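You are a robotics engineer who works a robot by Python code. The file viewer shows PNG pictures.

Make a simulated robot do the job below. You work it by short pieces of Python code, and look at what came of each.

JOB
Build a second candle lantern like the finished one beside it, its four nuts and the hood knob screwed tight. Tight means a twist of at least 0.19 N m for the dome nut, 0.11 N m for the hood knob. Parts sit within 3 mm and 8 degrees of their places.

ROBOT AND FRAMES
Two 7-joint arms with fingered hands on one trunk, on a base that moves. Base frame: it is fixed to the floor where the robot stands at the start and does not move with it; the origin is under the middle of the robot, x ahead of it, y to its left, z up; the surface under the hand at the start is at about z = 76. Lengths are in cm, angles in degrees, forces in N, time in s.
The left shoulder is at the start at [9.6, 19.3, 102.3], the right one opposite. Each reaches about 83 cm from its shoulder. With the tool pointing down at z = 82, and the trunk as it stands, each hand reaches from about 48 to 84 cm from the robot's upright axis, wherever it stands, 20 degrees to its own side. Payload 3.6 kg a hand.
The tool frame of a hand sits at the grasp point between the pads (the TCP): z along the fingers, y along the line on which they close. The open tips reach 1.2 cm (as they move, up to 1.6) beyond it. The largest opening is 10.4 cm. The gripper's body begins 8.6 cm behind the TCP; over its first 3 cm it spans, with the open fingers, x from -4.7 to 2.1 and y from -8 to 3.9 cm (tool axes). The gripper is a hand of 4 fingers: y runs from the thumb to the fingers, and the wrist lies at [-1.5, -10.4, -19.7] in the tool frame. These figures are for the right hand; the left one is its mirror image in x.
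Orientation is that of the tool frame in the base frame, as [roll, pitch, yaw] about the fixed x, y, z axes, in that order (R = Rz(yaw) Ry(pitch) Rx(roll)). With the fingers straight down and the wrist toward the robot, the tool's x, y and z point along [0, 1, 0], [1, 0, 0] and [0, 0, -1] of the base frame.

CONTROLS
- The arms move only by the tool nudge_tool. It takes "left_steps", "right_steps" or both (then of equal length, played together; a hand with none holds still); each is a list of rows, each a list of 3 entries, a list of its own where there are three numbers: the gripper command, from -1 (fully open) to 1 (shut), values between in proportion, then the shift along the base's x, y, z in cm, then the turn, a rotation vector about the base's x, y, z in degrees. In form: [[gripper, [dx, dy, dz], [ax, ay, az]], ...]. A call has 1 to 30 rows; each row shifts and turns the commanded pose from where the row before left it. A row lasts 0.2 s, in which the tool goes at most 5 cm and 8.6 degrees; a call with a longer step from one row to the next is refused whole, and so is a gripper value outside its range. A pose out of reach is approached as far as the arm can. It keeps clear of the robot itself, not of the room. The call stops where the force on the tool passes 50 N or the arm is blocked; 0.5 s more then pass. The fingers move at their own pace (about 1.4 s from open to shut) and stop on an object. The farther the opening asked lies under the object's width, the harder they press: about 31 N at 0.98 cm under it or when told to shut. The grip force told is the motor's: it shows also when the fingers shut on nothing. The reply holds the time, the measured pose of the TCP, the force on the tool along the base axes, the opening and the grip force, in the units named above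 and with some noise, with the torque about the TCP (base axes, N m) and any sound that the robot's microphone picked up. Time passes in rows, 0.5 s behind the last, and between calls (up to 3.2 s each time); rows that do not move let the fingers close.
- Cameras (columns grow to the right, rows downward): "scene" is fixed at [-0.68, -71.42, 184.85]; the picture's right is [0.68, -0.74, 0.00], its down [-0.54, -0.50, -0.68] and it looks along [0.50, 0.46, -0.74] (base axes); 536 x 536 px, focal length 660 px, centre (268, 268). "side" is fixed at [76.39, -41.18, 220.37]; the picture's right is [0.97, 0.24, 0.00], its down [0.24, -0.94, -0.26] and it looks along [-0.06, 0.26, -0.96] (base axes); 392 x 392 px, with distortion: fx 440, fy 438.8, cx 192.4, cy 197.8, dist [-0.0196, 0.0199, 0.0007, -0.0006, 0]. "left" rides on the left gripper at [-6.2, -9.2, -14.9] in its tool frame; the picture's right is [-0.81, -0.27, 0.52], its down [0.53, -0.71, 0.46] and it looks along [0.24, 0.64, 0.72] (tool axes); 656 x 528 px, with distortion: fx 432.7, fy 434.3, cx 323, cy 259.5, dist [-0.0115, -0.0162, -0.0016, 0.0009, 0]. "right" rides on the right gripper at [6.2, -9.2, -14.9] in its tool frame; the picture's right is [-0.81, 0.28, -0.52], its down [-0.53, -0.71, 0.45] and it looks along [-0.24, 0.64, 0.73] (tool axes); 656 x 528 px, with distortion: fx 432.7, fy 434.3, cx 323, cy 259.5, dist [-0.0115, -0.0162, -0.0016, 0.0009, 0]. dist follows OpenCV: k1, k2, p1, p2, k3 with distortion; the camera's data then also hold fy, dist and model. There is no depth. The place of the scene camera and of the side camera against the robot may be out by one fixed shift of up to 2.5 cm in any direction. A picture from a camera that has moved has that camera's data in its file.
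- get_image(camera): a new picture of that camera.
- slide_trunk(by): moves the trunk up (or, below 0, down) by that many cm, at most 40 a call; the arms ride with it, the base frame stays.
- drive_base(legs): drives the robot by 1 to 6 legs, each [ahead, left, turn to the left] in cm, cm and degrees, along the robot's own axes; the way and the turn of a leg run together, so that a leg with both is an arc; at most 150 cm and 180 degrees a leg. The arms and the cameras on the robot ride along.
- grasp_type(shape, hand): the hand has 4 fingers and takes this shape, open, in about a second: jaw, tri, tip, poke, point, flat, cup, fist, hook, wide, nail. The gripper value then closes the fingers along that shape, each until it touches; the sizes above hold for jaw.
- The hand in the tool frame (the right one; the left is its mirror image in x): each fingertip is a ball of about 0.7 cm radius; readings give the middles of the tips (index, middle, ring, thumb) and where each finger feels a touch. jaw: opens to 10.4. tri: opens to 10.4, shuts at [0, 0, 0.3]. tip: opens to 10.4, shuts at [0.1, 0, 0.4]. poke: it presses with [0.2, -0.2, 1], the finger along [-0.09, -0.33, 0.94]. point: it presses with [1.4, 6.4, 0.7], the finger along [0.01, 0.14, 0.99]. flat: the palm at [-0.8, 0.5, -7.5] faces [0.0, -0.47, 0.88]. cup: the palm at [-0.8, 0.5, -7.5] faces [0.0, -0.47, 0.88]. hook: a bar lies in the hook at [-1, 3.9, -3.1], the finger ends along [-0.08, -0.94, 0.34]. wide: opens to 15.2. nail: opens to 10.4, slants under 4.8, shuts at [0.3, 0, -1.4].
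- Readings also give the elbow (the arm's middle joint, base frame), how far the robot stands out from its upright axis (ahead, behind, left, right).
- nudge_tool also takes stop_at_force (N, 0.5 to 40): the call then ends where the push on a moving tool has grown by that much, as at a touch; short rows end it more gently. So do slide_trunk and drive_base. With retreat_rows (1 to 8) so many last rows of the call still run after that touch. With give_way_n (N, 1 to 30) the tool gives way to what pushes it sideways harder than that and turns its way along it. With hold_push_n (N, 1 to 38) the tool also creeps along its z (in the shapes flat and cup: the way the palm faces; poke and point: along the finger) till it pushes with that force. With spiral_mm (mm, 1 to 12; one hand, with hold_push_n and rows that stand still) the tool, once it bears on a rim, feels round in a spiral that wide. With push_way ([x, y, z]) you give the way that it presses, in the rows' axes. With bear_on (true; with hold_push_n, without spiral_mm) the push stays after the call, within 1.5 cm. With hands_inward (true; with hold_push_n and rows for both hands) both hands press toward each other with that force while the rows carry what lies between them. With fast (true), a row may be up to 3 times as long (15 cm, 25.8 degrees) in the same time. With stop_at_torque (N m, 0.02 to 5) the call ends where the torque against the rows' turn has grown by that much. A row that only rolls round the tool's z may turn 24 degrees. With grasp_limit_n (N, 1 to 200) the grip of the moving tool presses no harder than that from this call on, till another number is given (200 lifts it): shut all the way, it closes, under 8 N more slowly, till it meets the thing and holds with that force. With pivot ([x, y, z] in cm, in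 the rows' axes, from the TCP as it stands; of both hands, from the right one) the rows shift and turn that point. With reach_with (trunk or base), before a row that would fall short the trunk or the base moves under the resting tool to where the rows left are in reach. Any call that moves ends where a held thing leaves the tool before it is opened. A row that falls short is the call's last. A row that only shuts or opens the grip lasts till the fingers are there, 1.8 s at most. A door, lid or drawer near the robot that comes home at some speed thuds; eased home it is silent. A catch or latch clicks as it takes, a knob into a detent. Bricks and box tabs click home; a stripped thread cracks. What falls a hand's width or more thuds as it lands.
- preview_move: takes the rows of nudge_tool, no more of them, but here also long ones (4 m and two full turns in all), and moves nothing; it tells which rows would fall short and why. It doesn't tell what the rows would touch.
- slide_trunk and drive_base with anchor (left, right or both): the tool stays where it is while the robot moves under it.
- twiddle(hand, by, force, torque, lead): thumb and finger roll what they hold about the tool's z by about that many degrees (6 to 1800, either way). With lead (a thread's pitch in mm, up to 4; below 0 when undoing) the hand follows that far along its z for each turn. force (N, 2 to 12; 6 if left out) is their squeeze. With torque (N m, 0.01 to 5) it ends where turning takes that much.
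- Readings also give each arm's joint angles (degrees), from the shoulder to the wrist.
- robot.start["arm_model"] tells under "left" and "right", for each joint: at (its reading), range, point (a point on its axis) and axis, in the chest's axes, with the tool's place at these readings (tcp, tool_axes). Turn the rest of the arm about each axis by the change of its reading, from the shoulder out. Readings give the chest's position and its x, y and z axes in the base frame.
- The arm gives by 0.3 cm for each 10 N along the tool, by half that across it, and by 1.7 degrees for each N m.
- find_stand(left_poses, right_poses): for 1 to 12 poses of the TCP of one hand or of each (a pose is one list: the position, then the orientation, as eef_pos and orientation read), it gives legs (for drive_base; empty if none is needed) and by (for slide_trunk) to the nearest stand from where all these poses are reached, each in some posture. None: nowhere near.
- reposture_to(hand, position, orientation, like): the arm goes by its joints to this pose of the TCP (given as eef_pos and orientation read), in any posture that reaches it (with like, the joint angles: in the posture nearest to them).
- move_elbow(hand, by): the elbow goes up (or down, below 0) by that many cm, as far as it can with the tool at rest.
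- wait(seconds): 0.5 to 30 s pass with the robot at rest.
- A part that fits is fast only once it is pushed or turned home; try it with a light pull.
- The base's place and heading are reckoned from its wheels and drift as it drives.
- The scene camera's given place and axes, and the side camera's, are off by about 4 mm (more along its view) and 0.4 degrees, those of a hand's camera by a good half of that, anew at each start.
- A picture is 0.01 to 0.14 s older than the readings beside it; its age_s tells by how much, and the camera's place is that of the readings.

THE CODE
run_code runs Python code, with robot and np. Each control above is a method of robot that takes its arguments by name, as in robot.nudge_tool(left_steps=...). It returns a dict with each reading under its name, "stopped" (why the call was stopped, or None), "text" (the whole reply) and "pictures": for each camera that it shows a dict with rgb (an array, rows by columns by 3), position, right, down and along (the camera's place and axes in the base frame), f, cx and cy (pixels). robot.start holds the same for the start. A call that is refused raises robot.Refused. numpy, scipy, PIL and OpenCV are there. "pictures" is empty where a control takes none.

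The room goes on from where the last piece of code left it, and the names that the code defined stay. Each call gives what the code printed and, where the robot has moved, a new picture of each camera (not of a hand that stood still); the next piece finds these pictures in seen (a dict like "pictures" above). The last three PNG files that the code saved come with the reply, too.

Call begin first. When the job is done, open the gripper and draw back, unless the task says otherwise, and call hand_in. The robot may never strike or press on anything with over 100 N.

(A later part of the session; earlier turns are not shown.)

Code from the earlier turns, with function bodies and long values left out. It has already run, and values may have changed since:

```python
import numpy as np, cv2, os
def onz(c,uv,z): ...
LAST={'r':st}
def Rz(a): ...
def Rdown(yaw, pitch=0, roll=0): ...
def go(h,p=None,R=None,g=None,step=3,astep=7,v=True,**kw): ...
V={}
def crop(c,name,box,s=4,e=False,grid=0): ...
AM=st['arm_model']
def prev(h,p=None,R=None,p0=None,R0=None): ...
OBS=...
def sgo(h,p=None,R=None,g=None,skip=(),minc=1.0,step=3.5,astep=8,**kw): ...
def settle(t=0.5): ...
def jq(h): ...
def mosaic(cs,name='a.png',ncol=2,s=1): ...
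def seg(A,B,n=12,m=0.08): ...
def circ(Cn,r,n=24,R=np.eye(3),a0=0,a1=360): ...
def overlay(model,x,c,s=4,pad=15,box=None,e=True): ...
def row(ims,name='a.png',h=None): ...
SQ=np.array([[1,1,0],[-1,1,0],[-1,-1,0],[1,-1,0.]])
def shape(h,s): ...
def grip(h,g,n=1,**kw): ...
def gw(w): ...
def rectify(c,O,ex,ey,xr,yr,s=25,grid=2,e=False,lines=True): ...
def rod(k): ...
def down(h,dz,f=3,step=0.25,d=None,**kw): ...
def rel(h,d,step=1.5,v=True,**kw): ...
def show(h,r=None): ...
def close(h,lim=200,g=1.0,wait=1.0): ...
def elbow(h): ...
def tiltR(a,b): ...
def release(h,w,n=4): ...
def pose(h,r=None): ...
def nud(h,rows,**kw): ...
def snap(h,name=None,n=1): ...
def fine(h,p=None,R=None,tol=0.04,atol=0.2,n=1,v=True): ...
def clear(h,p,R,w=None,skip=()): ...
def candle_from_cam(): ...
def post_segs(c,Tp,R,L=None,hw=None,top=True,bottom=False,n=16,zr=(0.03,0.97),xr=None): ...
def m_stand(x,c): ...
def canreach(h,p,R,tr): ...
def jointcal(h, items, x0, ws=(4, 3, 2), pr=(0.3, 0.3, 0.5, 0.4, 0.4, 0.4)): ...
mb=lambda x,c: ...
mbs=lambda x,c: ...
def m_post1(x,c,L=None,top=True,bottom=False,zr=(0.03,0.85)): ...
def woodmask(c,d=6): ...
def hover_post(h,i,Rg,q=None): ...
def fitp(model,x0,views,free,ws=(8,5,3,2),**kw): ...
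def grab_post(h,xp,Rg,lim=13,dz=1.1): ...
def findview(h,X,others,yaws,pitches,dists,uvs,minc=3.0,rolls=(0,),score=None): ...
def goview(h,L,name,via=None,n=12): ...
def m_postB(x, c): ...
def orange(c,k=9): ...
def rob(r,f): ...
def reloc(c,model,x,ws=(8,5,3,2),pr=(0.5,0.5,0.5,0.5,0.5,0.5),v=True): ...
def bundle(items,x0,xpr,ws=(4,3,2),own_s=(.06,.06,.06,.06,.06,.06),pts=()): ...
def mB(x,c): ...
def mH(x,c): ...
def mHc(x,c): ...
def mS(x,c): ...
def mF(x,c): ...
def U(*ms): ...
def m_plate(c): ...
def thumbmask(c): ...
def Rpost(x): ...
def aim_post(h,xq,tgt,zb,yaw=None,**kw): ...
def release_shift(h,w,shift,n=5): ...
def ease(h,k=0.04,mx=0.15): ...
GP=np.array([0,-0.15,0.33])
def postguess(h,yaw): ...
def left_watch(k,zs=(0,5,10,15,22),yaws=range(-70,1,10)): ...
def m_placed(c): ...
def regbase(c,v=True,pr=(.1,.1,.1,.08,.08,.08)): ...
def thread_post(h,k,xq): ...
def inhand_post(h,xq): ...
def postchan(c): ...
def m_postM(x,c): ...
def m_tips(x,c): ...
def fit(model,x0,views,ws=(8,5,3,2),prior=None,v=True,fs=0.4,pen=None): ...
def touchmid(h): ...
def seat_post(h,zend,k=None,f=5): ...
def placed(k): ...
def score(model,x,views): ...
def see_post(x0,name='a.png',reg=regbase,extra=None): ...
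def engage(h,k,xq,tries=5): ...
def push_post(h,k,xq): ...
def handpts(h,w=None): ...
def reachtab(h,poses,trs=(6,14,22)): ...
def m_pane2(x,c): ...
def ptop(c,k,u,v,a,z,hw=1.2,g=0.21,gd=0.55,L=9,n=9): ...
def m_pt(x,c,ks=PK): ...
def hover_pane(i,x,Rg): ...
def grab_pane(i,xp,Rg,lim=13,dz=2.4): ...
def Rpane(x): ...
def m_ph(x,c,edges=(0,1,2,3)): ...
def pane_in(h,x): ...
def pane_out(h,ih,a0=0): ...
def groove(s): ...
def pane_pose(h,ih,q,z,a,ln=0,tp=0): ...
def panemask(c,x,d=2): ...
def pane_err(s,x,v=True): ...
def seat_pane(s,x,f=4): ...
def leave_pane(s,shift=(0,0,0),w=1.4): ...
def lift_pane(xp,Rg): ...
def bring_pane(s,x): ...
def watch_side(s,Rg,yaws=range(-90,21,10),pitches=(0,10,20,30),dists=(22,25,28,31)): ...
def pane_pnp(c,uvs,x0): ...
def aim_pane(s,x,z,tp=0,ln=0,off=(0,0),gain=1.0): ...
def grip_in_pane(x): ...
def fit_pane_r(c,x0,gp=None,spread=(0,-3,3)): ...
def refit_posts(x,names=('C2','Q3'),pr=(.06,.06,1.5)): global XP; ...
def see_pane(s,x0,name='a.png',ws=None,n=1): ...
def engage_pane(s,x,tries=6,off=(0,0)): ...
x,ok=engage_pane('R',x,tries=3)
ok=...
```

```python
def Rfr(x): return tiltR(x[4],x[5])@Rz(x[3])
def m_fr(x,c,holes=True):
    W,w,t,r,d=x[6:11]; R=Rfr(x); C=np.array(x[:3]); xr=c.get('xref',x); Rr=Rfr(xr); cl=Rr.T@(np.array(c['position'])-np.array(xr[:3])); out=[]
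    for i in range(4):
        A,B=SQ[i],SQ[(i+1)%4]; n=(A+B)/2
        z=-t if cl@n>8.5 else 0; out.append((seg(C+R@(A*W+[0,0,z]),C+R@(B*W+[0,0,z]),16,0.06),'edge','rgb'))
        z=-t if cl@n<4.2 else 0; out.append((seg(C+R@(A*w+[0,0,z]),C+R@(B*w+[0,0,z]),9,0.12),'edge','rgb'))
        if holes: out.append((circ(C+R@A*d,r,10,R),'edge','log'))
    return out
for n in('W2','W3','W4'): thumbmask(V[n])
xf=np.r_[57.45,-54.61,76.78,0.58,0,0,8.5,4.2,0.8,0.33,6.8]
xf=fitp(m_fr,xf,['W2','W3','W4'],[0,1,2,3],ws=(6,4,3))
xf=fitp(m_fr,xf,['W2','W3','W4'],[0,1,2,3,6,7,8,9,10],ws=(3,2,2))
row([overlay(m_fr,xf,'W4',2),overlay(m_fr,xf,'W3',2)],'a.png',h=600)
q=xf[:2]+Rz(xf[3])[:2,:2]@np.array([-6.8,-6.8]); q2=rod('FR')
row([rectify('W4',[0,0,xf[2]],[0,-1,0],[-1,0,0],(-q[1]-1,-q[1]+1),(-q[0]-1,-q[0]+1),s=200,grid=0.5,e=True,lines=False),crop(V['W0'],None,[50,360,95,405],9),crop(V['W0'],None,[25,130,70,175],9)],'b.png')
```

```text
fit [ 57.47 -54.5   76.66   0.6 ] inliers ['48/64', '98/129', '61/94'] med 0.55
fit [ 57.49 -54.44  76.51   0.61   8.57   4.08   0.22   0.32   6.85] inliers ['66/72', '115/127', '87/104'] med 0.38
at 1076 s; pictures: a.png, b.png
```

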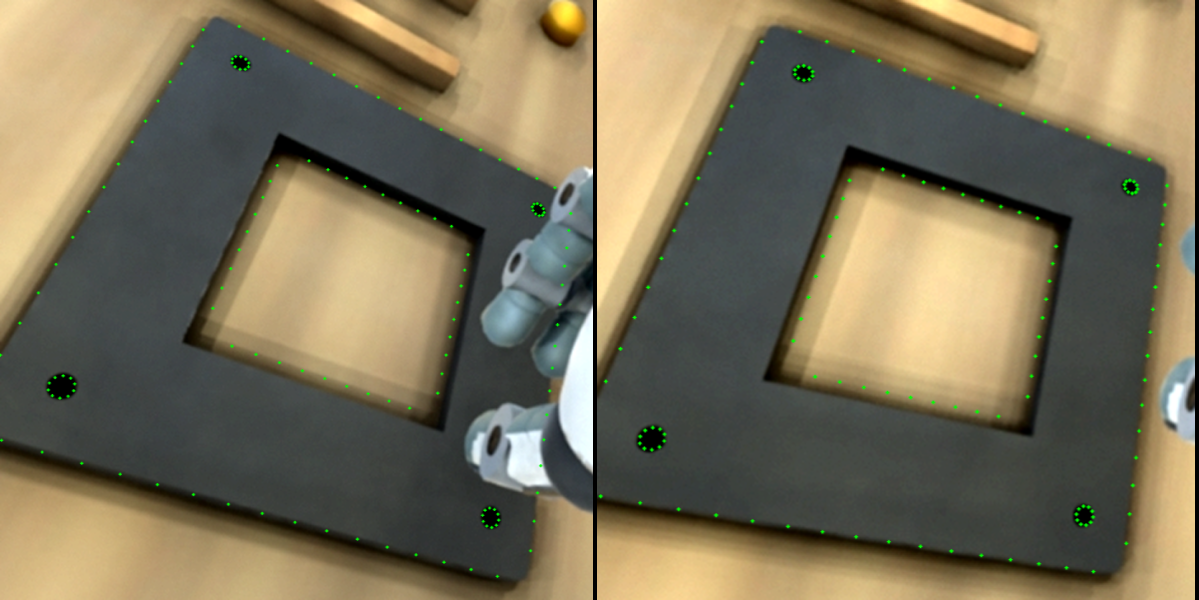

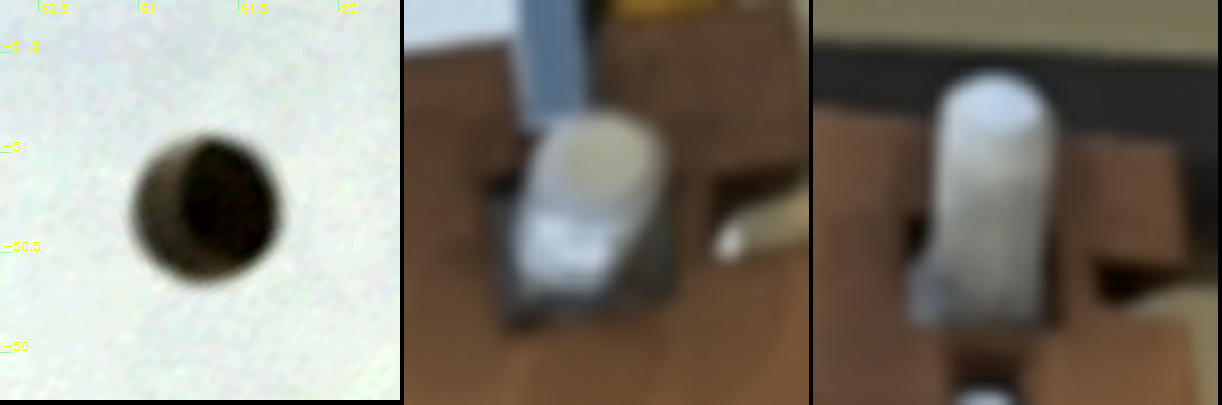

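```python
FCH={'o':'sat'}
def m_fr(x,c,holes=True):
    W,w,t,r,d=x[6:11]; R=Rfr(x); C=np.array(x[:3]); xr=c.get('xref',x); Rr=Rfr(xr); cl=Rr.T@(np.array(c['position'])-np.array(xr[:3])); out=[]
    for i in range(4):
        A,B=SQ[i],SQ[(i+1)%4]; n=(A+B)/2
        z=-t if cl@n>8.5 else 0; out.append((seg(C+R@(A*W+[0,0,z]),C+R@(B*W+[0,0,z]),16,0.06),'edge',FCH['o']))
        z=-t if cl@n<4.2 else 0; out.append((seg(C+R@(A*w+[0,0,z]),C+R@(B*w+[0,0,z]),9,0.12),'edge',FCH['o']))
        if cl@n<2: out.append((seg(C+R@(A*w),C+R@(B*w),9,0.12),'edge','log'))
        if holes: out.append((circ(C+R@A*d,r,10,R),'edge','gray'))
    return out
xf=np.r_[57.45,-54.61,76.8,0.58,0,0,8.5,4.25,0.8,0.36,6.8]
xf=fitp(m_fr,xf,['W2','W3','W4'],[0,1,2,3],ws=(6,4,3))
xf=fitp(m_fr,xf,['W2','W3','W4'],[0,1,2,3,6,7,9,10],ws=(3,2,2))
row([overlay(m_fr,xf,'W4',2),overlay(m_fr,xf,'W3',2)],'a.png',h=600)
Rg=Rdown(90+xf[3]); Wb=(xf[6]+xf[7])/2; gp_=xf[:2]+(Rz(xf[3])@[0,-Wb,0])[:2]
sgo('right',np.r_[gp_,79.0]-Rg@GP,Rg,g=gw(6.0),step=1.5); settle(); thumbmask(snap('right','W5',2)); print(jq('right'),LAST['r']['right_fingertips'])
```

```text
fit [ 57.45 -54.53  76.67   0.59] inliers ['49/77', '98/129', '78/91'] med 0.48
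fit [ 57.49 -54.44  76.51   0.56   8.57   4.51   0.35   6.85] inliers ['93/99', '135/155', '119/131'] med 0.4
r p [ 57.55 -60.83  79.3 ] ypr [90.6  0.1 -0. ] F [0. 0. 0.] M [ 0.    0.   -0.03] w 5.97 gf 0.0 
[ 111.9   80.3 -116.5   73.   138.7  -70.7 -117.7] [[0.91, 3.66, 0.35], [-0.84, 3.67, 0.42], [-2.43, -0.74, -5.55], [-0.13, -3.76, 0.32]]
at 1078 s; pictures: scene, right, side, a.png
```

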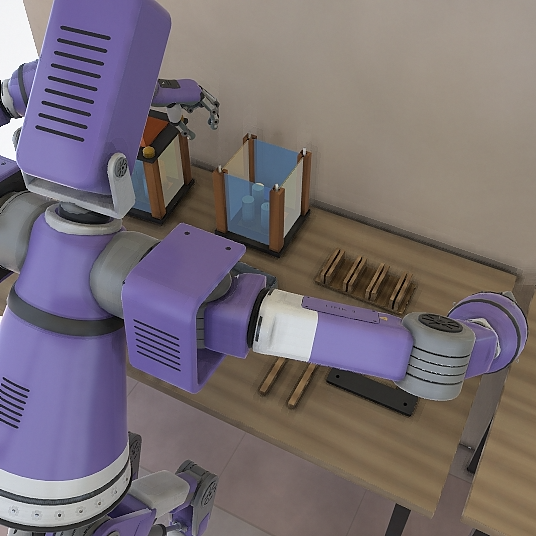

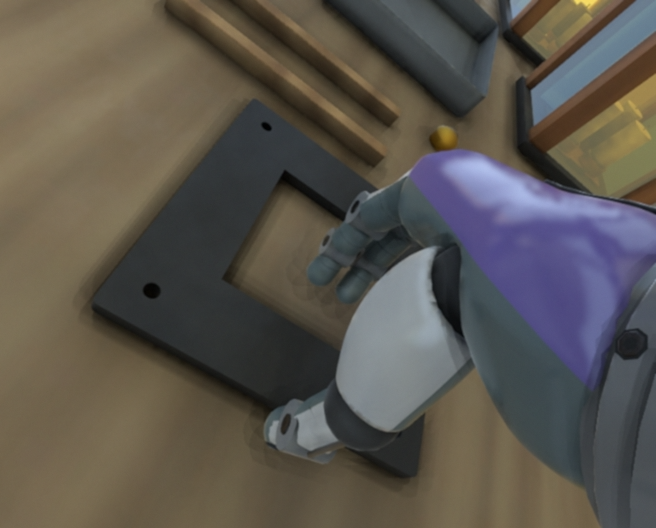

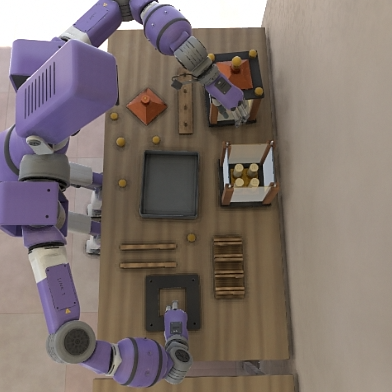

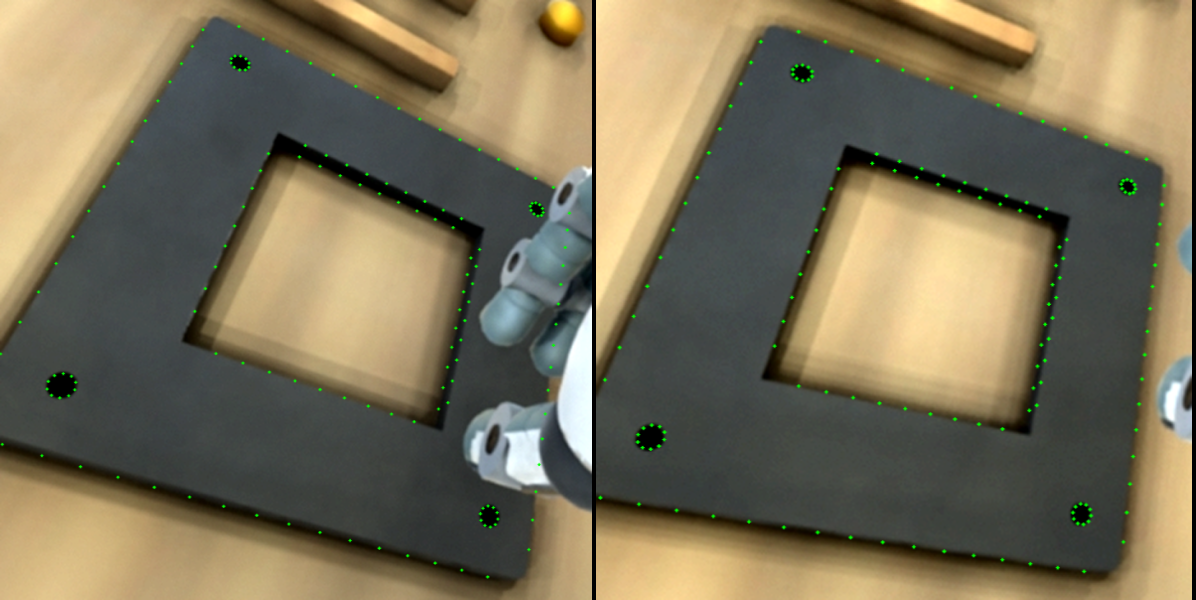

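```python
xf[6:11]=[8.5,4.5,0.8,0.35,6.8]; xf[2]=76.7
xf=fitp(m_fr,xf,['W2','W3','W4','W5'],[0,1,2,3,7,8],ws=(4,3,2,2))
x5=fitp(m_fr,xf,['W5'],[0,1,2,3,8],ws=(4,3,2,2))
print(AM['right']['range']); print(prev('right',pose('right')[0]-[0,0,2.6],pose('right')[1]))
row([overlay(m_fr,x5,'W5',3)],'a.png',h=800)
```

```text
fit [ 57.44 -54.54  76.67   0.57   4.47   0.62] inliers ['79/99', '154/155', '125/131', '73/84'] med 0.41
fit [ 57.4  -54.52  76.66   0.53   0.65] inliers ['80/85'] med 0.2
[[-66.0, 170.0], [-23.0, 147.0], [-147.0, 147.0], [2.0, 144.0], [-164.0, 164.0], [-115.0, 115.0], [-172.0, 172.0]]
every row is in reach
right fingertips at the last pose, as now bent (base frame): [[69.9, -39.9, 76.3], [71.7, -39.4, 76.3], [74.4, -43.2, 82.3], [73.0, -46.9, 76.4]]
at 1078 s; pictures: scene, side, a.png
```

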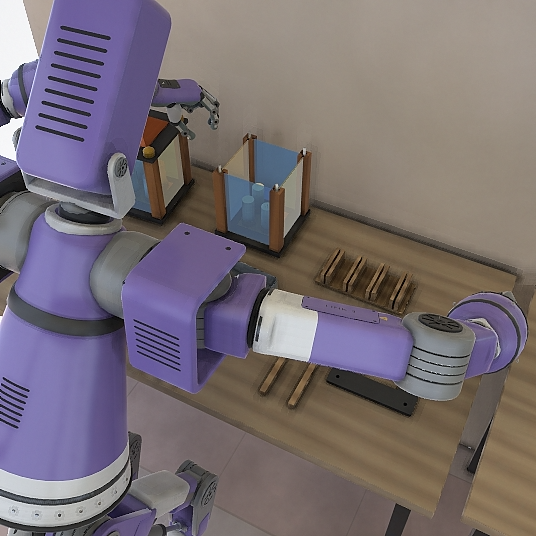

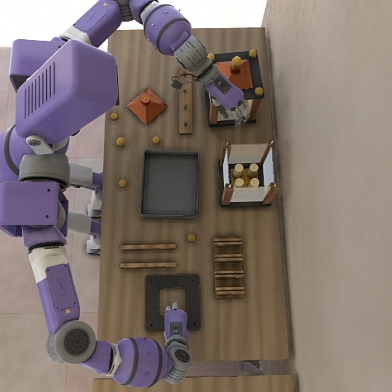

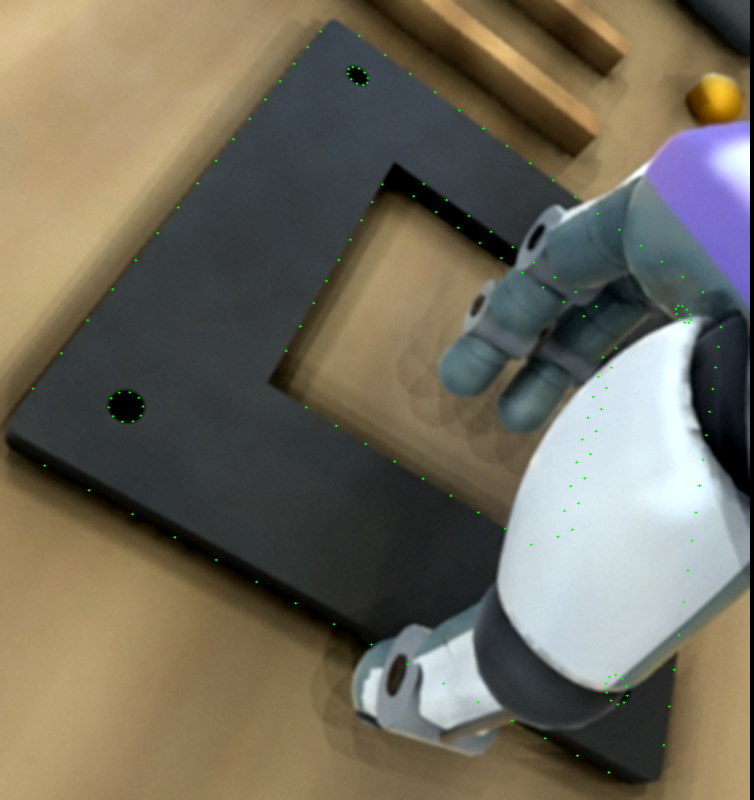

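```python
xf=np.r_[x5[:2],76.64,x5[3],0,0,8.5,4.5,0.6,0.35,6.8]
Rg=Rdown(90+xf[3]); gp_=xf[:2]+(Rz(xf[3])@[0,-6.5,0])[:2]
go('right',np.r_[gp_,77.7]-Rg@GP,Rg,g=gw(5.2),step=0.5); settle()
r=down('right',1.6,3,0.1); print(LAST['r']['right_fingertips'])
nud('right',[[1.0,[0,0,0],[0,0,0]]]*6,grasp_limit_n=20,hold_push_n=4); settle(1.0); show('right'); print(LAST['r']['right_fingertips'])
rel('right',[0,0,1.2],0.3); settle(1.0); show('right'); print(LAST['r']['right_fingertips'])
thumbmask(snap('right','W6',2)); x6=fitp(m_fr,xf+np.r_[0,0,0.8,np.zeros(8)],['W6'],[0,1,2,3,4,5],ws=(12,8,5,3,2))
row([overlay(m_fr,x6,'W6',2)],'a.png',h=700)
```

```text
r p [ 57.46 -60.83  78.05] ypr [90.5  0.  -0. ] F [ 0.3  0.1 -0.1] M [0.01 0.03 0.03] w 5.14 gf 0.0 
   >> stopped in row 12 (right hand): the force on the tool changed by as much as was asked; 
r p [ 57.48 -60.88  77.11] ypr [90.5 -0.2  0. ] F [ 0.6 -0.4  0.6] M [0.01 0.02 0.01] w 5.19 gf 0.0 touch [[1.24, 3.48, 1.23], None, None, None]
[[0.85, 3.27, 0.37], [-0.88, 3.3, 0.3], [-2.52, -0.67, -5.42], [-0.05, -3.44, 0.35]]
r p [ 57.47 -60.89  77.13] ypr [90.4 -0.4 -0.1] F [-0.6  0.5  3.5] M [-0.09  0.01 -0.06] w 3.26 gf 19.7 touch [[0.76, 1.83, 0.47], [-1.01, 1.76, 0.42], None, [-0.03, -2.16, 0.31]]
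[[0.78, 2.3, 0.38], [-0.99, 2.32, 0.4], [-2.49, -0.5, -6.46], [0.04, -2.55, 0.28]]
r p [ 57.45 -60.9   78.22] ypr [90.3 -0.4 -0.1] F [ 0.5 -0.4 -3.4] M [-0.1  -0.03 -0.05] w 2.54 gf 19.9 touch [[1.17, 1.75, 1.12], [-0.76, 1.78, 1.05], None, [-0.51, -2.12, 0.97]]
r p [ 57.45 -60.9   78.22] ypr [90.3 -0.4 -0.1] F [-0.   0.2 -3.1] M [-0.1  -0.02 -0.04] w 2.54 gf 19.7 touch [[1.17, 1.85, 1.1], [-0.8, 1.81, 1.09], None, [-0.49, -2.06, 0.99]]
[[0.78, 1.79, 0.36], [-0.99, 2.15, 0.32], [-2.51, -0.42, -6.53], [-0.07, -1.89, 0.23]]
fit [ 57.31 -54.63  77.01   1.3    0.64   1.99] inliers ['70/84'] med 0.21
at 1088 s; pictures: scene, right, side, a.png
```

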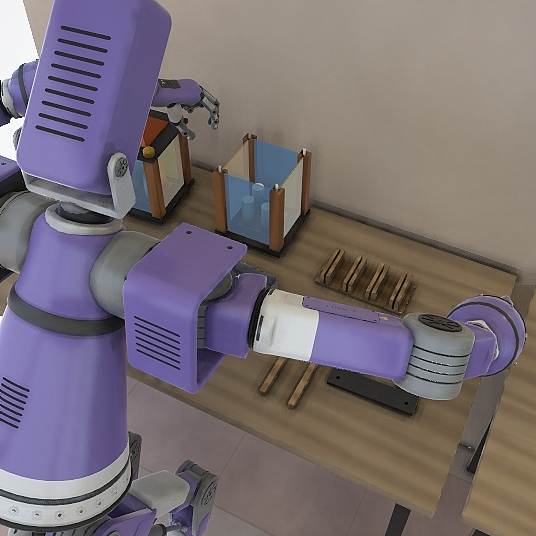

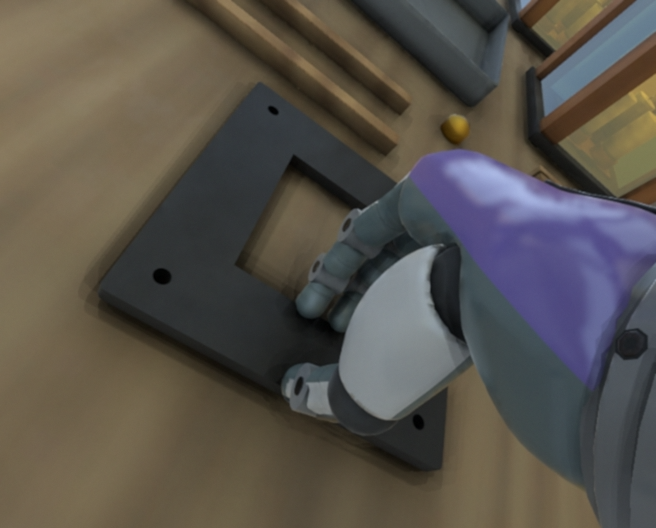

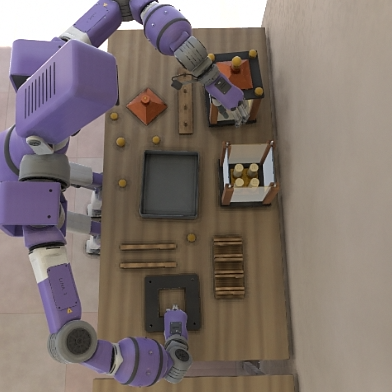

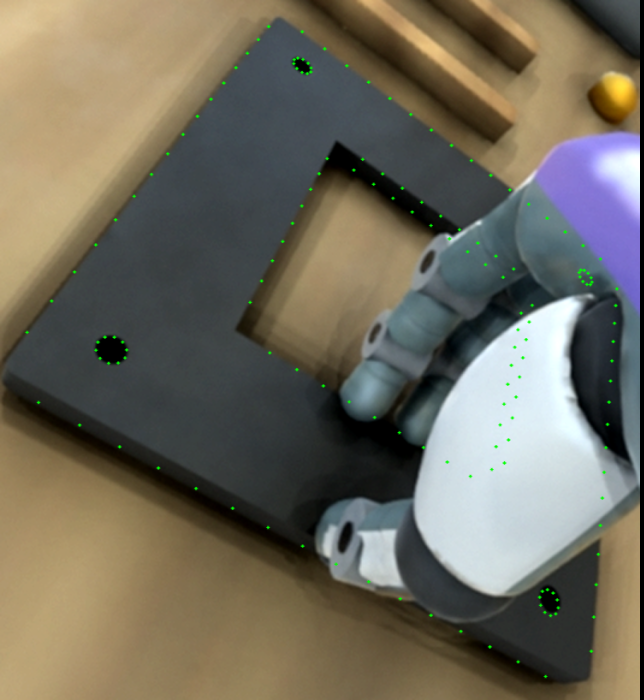

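```python
r=down('right',1.0,4,0.1); release('right',5.2); rel('right',[0,0,5])
shape('right','nail'); grip('right',gw(4.7),3); settle(0.8); print(LAST['r']['right_fingertips']); show('right')
thumbmask(snap('right','W6',2)); x6=fitp(m_fr,xf,['W6'],[0,1,3],ws=(12,8,5,3,2))
row([crop(V['W6'],None,[220,200,440,460],3,True)],'a.png')
```

```text
>> stopped in row 9 (right hand): the force on the tool changed by as much as was asked; 
r p [ 57.62 -60.84  77.82] ypr [90.3 -0.1 -0.1] F [-0.5 -0.5 -0.1] M [ 0.07  0.04 -0.05] w 2.52 gf 20.1 touch [[1.02, 1.8, 1.11], [-0.88, 1.82, 1.0], None, [-0.65, -2.16, 1.03]]
r p [ 57.47 -60.88  77.75] ypr [90.3 -0.1 -0.2] F [ 0.2  0.1 -0.4] M [ 0.01  0.01 -0.01] w 5.06 gf 0.1 
r p [ 57.51 -60.92  82.74] ypr [90.4 -0.2 -0.1] F [-0.3 -0.6  0.2] M [-0.02  0.01 -0.01] w 5.06 gf 0.1 
[[0.09, 3.12, -1.42], [-0.99, -0.46, -4.84], [-2.51, -0.78, -5.51], [0.09, -3.09, -1.46]]
r p [ 57.51 -60.92  82.74] ypr [90.4 -0.2 -0.1] F [-0.3 -0.1 -0. ] M [-0.01 -0.01  0.03] w 4.9 gf 0.0 
fit [ 57.34 -54.44   1.58] inliers ['76/83'] med 0.32
at 1098 s; pictures: scene, right, side, a.png
```

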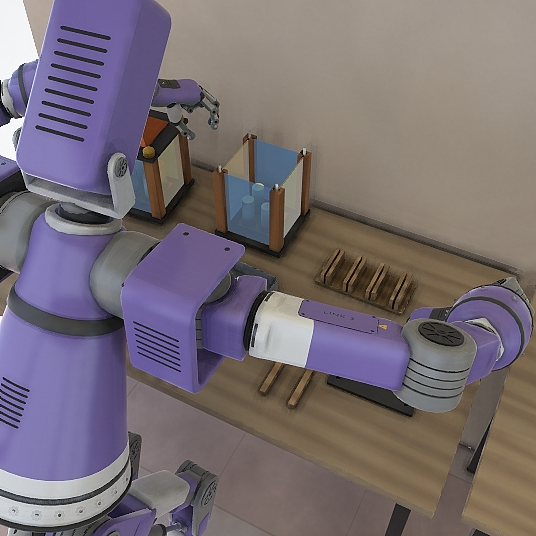

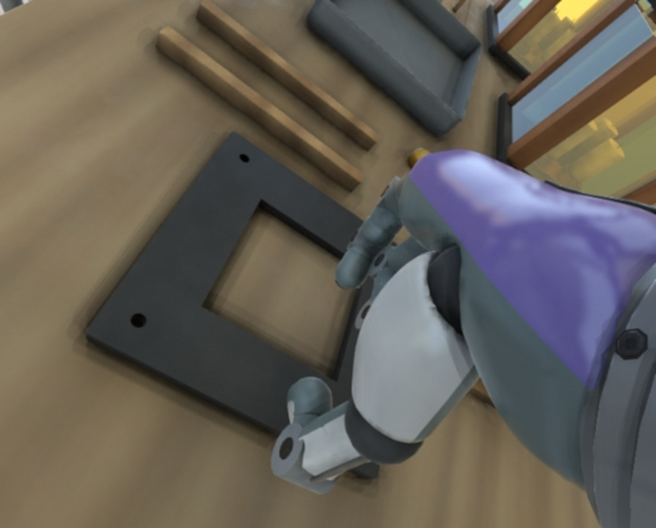

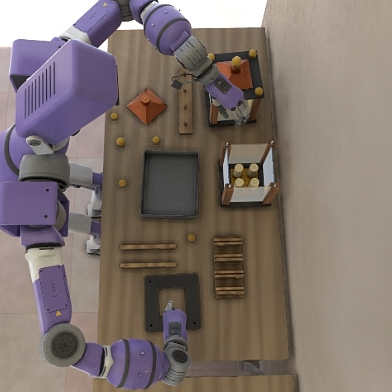

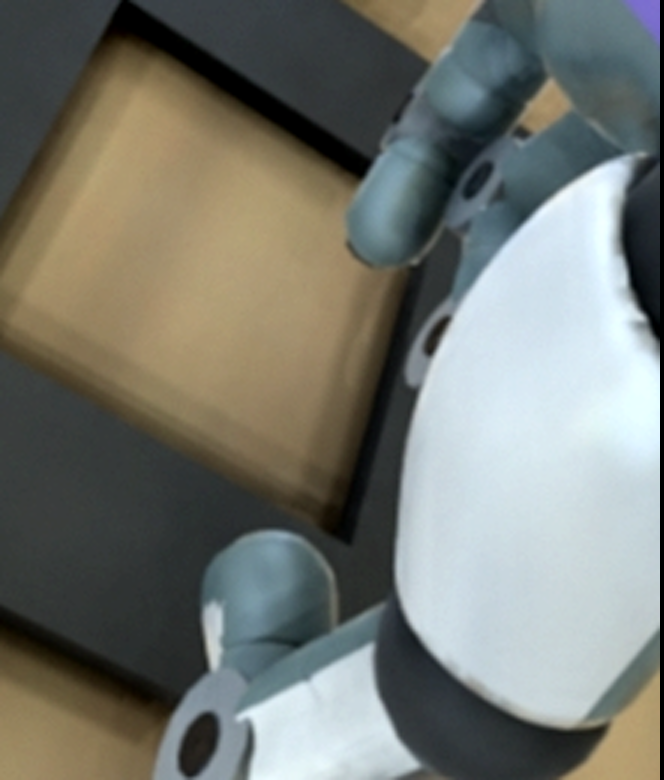

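```python
xf=x6.copy(); Rg=Rdown(90+xf[3]); gp_=xf[:2]+(Rz(xf[3])@[0,-6.5,0])[:2]
GN=np.array([0.1,0,-1.44])
go('right',np.r_[gp_,78.0]-Rg@GN,Rg,step=0.7); settle()
thumbmask(snap('right','W6',2)); xf=fitp(m_fr,xf,['W6'],[0,1,3],ws=(5,3,2)); gp_=xf[:2]+(Rz(xf[3])@[0,-6.5,0])[:2]; Rg=Rdown(90+xf[3])
fine('right',np.r_[gp_,77.6]-Rg@GN,Rg)
r=down('right',1.4,3,0.1); print(LAST['r']['right_fingertips'])
nud('right',[[1.0,[0,0,0],[0,0,0]]]*6,grasp_limit_n=12,hold_push_n=3); settle(1.0); show('right'); print(LAST['r']['right_fingertips'])
thumbmask(snap('right','W6',2)); x6=fitp(m_fr,xf,['W6'],[0,1,2,3,4,5],ws=(8,5,3,2))
row([crop(V['W6'],None,[220,200,440,460],3,True)],'a.png')
```

```text
r p [ 57.61 -60.92  76.53] ypr [91.6 -0.  -0. ] F [-0.1 -0.2  0.3] M [-0.01  0.03  0.  ] w 4.9 gf 0.1 
fit [ 57.35 -54.49   1.73] inliers ['56/71'] med 0.61
r p [ 57.63 -60.97  76.19] ypr [91.8  0.1  0. ] F [-0.4  0.1 -0.1] M [-0.02  0.01 -0.02] w 4.9 gf 0.0 
   >> stopped in row 11 (right hand): the force on the tool changed by as much as was asked; 
r p [ 57.64 -60.98  75.37] ypr [92.1  0.3  0.1] F [0.2 0.  0.4] M [-0.01 -0.02  0.01] w 4.83 gf 0.1 touch [None, None, None, [-0.25, -2.63, -0.62]]
[[0.09, 3.12, -1.42], [-0.99, -0.46, -4.84], [-2.51, -0.78, -5.51], [0.09, -3.09, -1.46]]
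r p [ 57.81 -61.06  75.39] ypr [92.2  0.3  0.1] F [ 0.1 -1.   3.5] M [-0.   -0.01  0.05] w 3.52 gf 12.2 touch [[-0.01, 1.95, -1.21], None, None, [-0.06, -2.0, -1.08]]
[[0.21, 2.43, -1.35], [-0.93, -0.23, -5.89], [-2.5, -0.46, -6.58], [0.12, -2.6, -1.46]]
fit [ 57.4  -54.6   76.78   1.78   0.08   0.02] inliers ['74/85'] med 0.21
at 1107 s; pictures: scene, right, side, a.png
```

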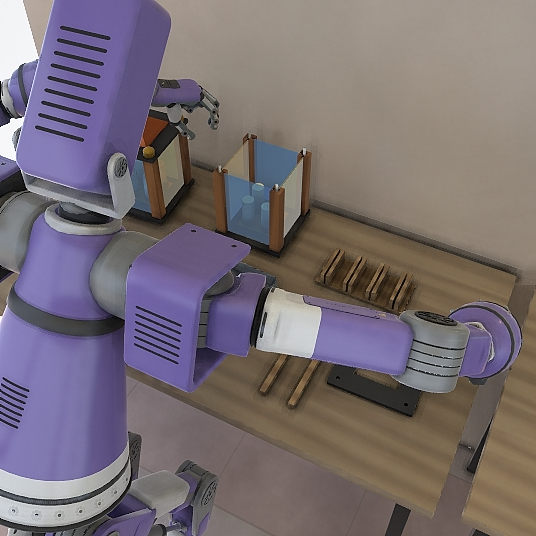

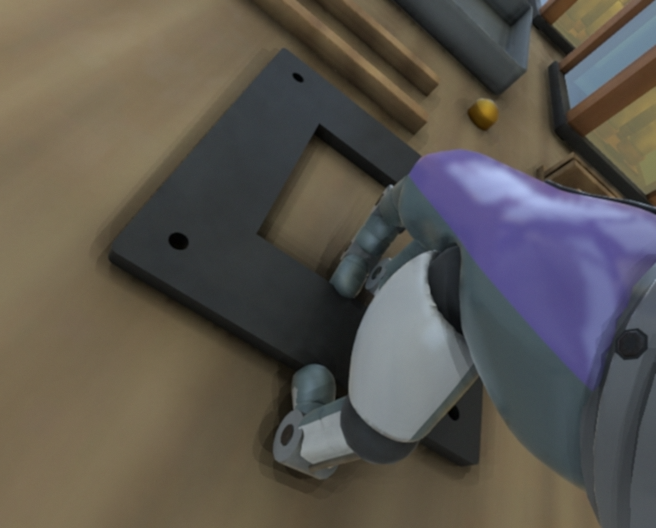

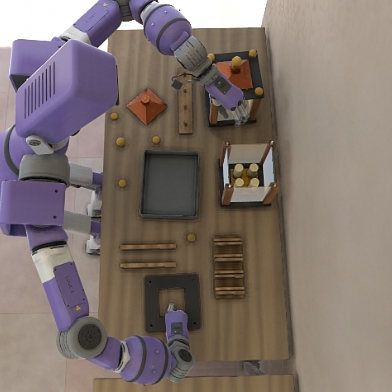

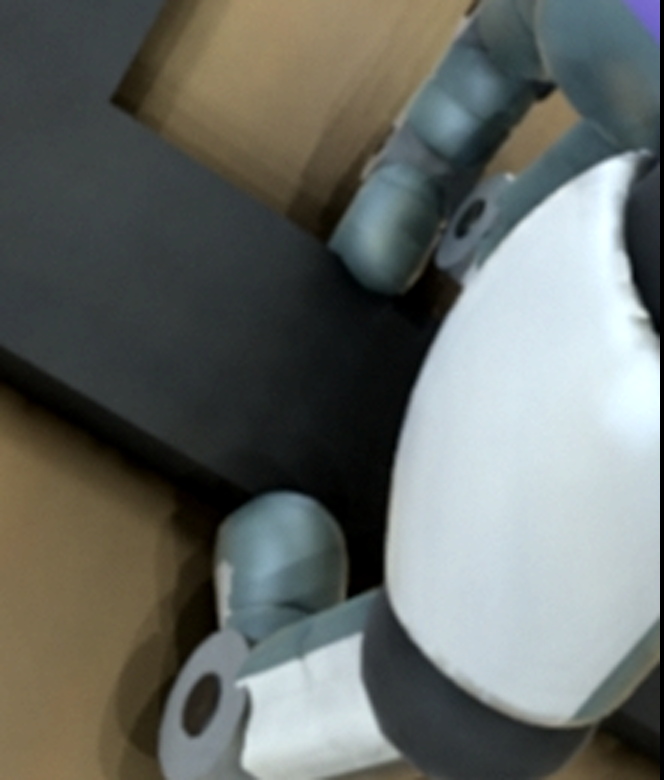

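```python
rel('right',[0,0,0.7],0.15); settle(1.0); show('right'); print(LAST['r']['right_fingertips'])
thumbmask(snap('right','W6',2)); x6=fitp(m_fr,x6,['W6'],[0,1,2,3,4,5],ws=(8,5,3,2))
```

```text
r p [ 57.74 -61.05  76.04] ypr [92.2  0.3  0.1] F [-0.7 -0.3 -3.1] M [-0.05  0.02 -0.02] w 3.37 gf 12.0 touch [[0.11, 1.9, -1.03], None, None, [-0.05, -2.08, -0.93]]
r p [ 57.74 -61.05  76.04] ypr [92.2  0.3  0.1] F [-0.1  0.5 -2.6] M [-0.07  0.01  0.01] w 3.36 gf 11.7 touch [[0.05, 1.87, -1.07], None, None, [-0.01, -2.11, -0.96]]
[[0.22, 2.38, -1.31], [-0.93, -0.23, -5.89], [-2.5, -0.46, -6.58], [0.21, -2.65, -1.37]]
fit [ 57.37 -54.54  77.08   1.83  -0.05   1.43] inliers ['71/78'] med 0.16
at 1109 s; pictures: scene, right, side
```

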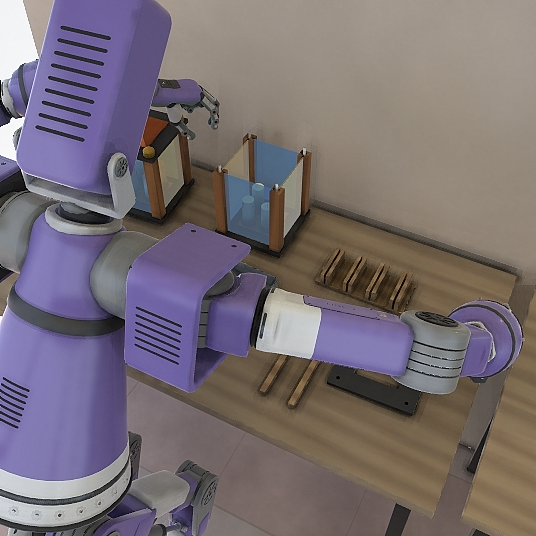

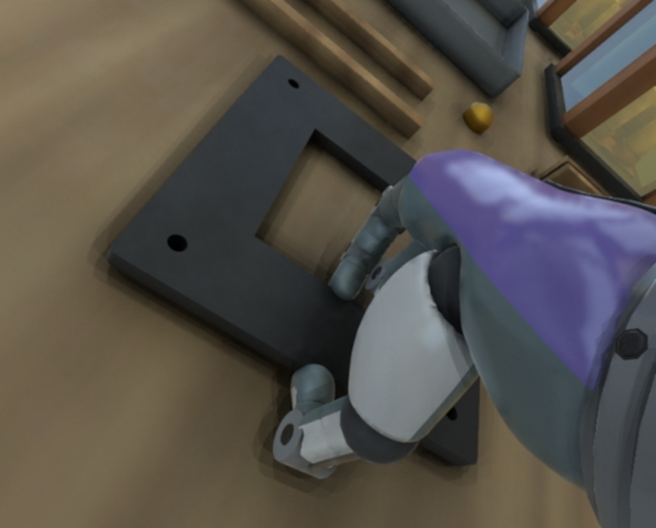

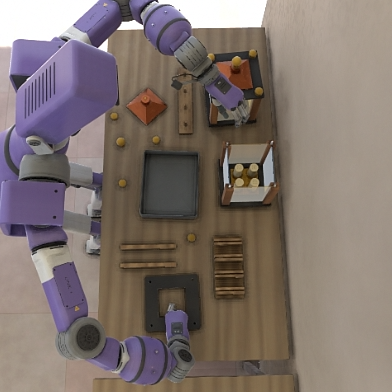

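```python
def fr_state(x,h='right',v=True,ws=(8,5,3,2)):
    c=thumbmask(snap(h,'W6',2)); x=fitp(m_fr,x,['W6'],[0,1,2,3,4,5],ws=ws,v=False); p,R=pose(h); Rf=Rfr(x)
    e=[R.T@(x[:3]+Rf@[0,-d,0]-p) for d in(4.5,8.5)]
    if v: print('   frame',x[:6].round(2),'top edge in tool z (inner, outer)',e[0][2].round(2),e[1][2].round(2),'far edge z',(x[2]+(Rf@[0,8.5,0])[2]).round(2),'score',score(m_fr,x,[c]))
    return x
close('right',25); x6=fr_state(x6)
for i in range(4):
    rel('right',[0,0,0.3],0.15,v=False); settle(0.8); show('right'); x6=fr_state(x6)
    t=LAST['r'].get('right_touch')
    if t is None or t[0] is None or t[0][2]>-0.8: break
```

```text
r p [ 57.74 -61.05  76.04] ypr [92.2  0.3  0.1] F [ 0.9  0.  -2.4] M [-0.01  0.03 -0.11] w 3.2 gf 25.0 touch [[0.28, 1.92, -1.03], None, None, [0.2, -2.07, -0.88]]
   frame [ 56.93 -54.32  76.92   3.78   0.06   2.01] top edge in tool z (inner, outer) -1.02 -1.18 far edge z 76.62 score 52
r p [ 57.71 -61.05  76.28] ypr [92.1  0.3  0.2] F [ 0.5  0.  -2.6] M [-0.06 -0.03 -0.03] w 3.15 gf 24.6 touch [[0.22, 1.97, -0.87], None, None, [-0.04, -2.05, -0.96]]
   frame [ 56.89 -54.62  77.15   4.25   0.1    2.14] top edge in tool z (inner, outer) -1.03 -1.19 far edge z 76.84 score 65
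r p [ 57.72 -61.04  76.53] ypr [92.   0.2  0.2] F [-0.1  0.2 -3. ] M [-0.04 -0.01 -0.03] w 3.15 gf 24.9 touch [[0.32, 1.99, -0.89], None, None, [-0.02, -2.02, -0.77]]
   frame [ 56.86 -54.56  77.28   4.14   0.09   3.12] top edge in tool z (inner, outer) -0.98 -1.22 far edge z 76.82 score 62
r p [ 57.72 -61.02  76.81] ypr [92.   0.2  0.1] F [ 0.4 -0.3 -2.5] M [-0.03  0.03 -0.05] w 3.09 gf 24.9 touch [[0.02, 1.94, -0.79], None, None, [0.37, -2.04, -0.69]]
   frame [ 56.84 -54.58  77.33   4.16  -0.12   2.74] top edge in tool z (inner, outer) -0.73 -0.94 far edge z 76.93 score 12
at 1116 s; pictures: scene, right, side
```

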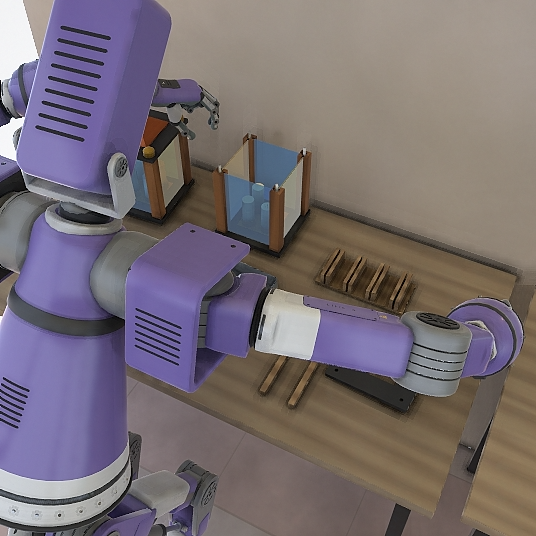

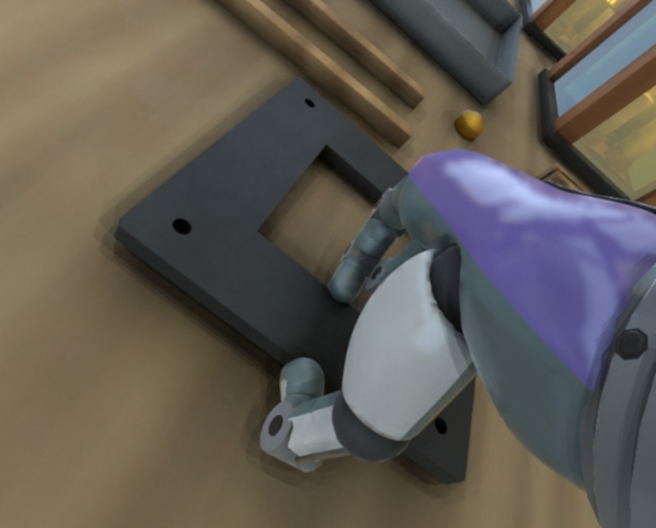

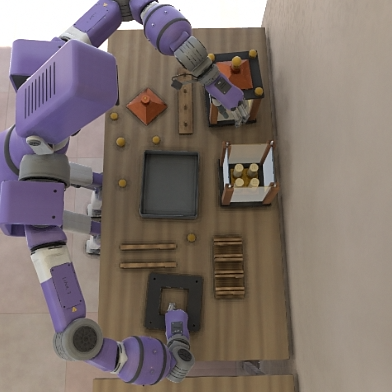

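```python
go('right',np.r_[pose('right')[0][:2],75.65],pose('right')[1],step=0.3,stop_at_force=5); show('right')
release('right',4.7); rel('right',[0,0,6]); settle()
c=thumbmask(snap('right','W6',2))
cand=[fitp(m_fr,np.r_[57.45-6.5*np.sin(np.radians(a)),-54.55,76.66,a,0,0,xf[6:]],['W6'],[0,1,3],ws=(12,8,5,3,2),v=False) for a in(3,6,9,12)]
xf=max(cand,key=lambda x:score(m_fr,x,[c])); print(xf[:4],score(m_fr,xf,[c])); row([overlay(m_fr,xf,'W6',2)],'a.png',h=600)
```

```text
r p [ 57.72 -61.01  75.65] ypr [92.   0.2  0.2] F [ 0.3 -0.1  1.7] M [ 0.13  0.01 -0.1 ] w 3.11 gf 25.2 touch [[-0.02, 1.96, -0.79], None, None, [0.3, -2.1, -0.6]]
r p [ 57.72 -61.01  75.65] ypr [92.   0.2  0.2] F [ 0.3 -0.1  1.7] M [ 0.13  0.01 -0.1 ] w 3.11 gf 25.2 touch [[-0.02, 1.96, -0.79], None, None, [0.3, -2.1, -0.6]]
r p [ 57.71 -61.    75.64] ypr [92.   0.2  0.1] F [ 0.4  0.1 -0.2] M [ 0.05  0.02 -0.04] w 4.66 gf 0.1 
r p [ 57.68 -61.    81.69] ypr [92.   0.2  0.1] F [ 0.2 -0.1  0.2] M [-0.02  0.01 -0.02] w 4.66 gf 0.1 
[ 56.47 -54.51  76.66   6.75] 11
at 1121 s; pictures: scene, right, side, a.png
```

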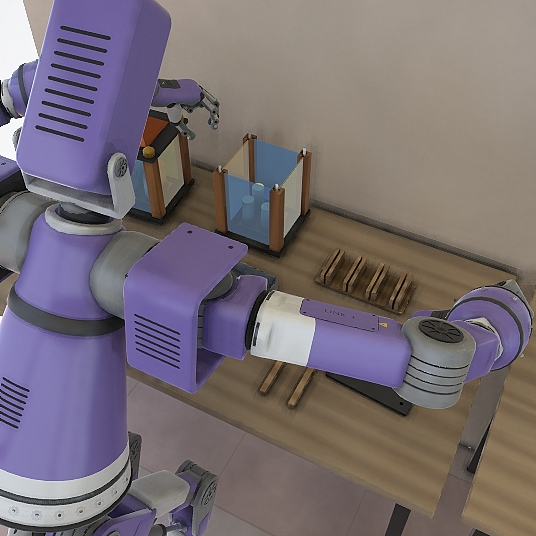

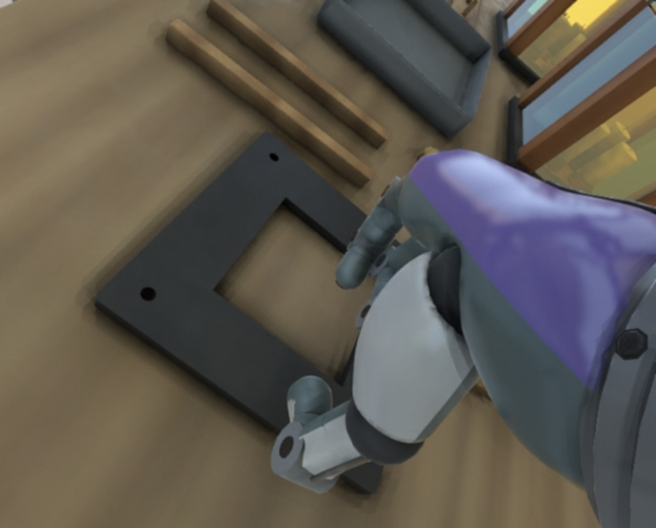

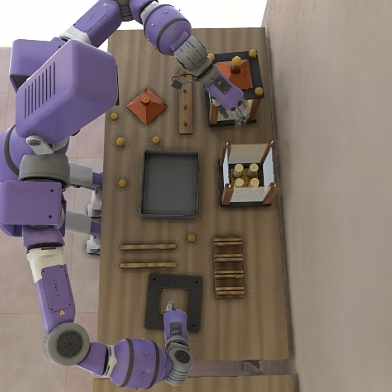

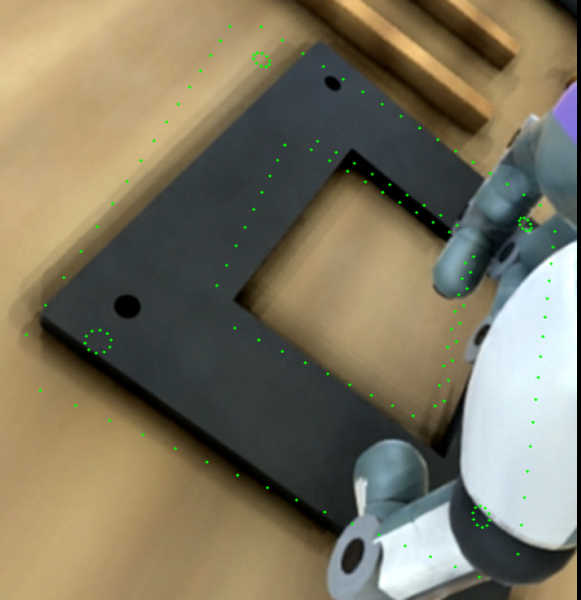

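```python
c=V['W6']; A=onz(c,(148,294),76.66); B=onz(c,(274,157),76.66); a=np.degrees(np.arctan2(B[1]-A[1],B[0]-A[0]))-90
q=(A+B)[:2]/2+(Rz(a)@[6.8,0,0])[:2]
xf=fitp(m_fr,np.r_[q,76.66,a,0,0,xf[6:]],['W6'],[0,1,2,3],ws=(6,4,3,2))
def box_edges(c,C,R,hs,n=10):
    out=[]; cl=R.T@(np.array(c['position'])-np.array(c.get('Cref',C)))
    for i in range(3):
        j,k=(i+1)%3,(i+2)%3
        for sj in(-1,1):
            for sk in(-1,1):
                vj=cl[j]*sj>hs[j]; vk=cl[k]*sk>hs[k]
                if vj or vk:
                    m=np.array(C)+R[:,j]*sj*hs[j]+R[:,k]*sk*hs[k]; out.append((seg(m-R[:,i]*hs[i],m+R[:,i]*hs[i],n if hs[i]>2 else 3,0.15),'edge','rgb'))
    return out
for n in('W3','W4'): pass
row([rectify(n,[0,0,77.4],[0,-1,0],[-1,0,0],(30,50),(-68,-38),s=25,grid=2,e=True) for n in('W3','W4','W6')],'a.png')
row([crop(V['W4'],None,[10,0,310,180],4,True,grid=20)],'b.png')
```

```text
fit [ 57.95 -54.55  76.71  -5.04] inliers ['78/82'] med 0.29
at 1121 s; pictures: a.png, b.png
```

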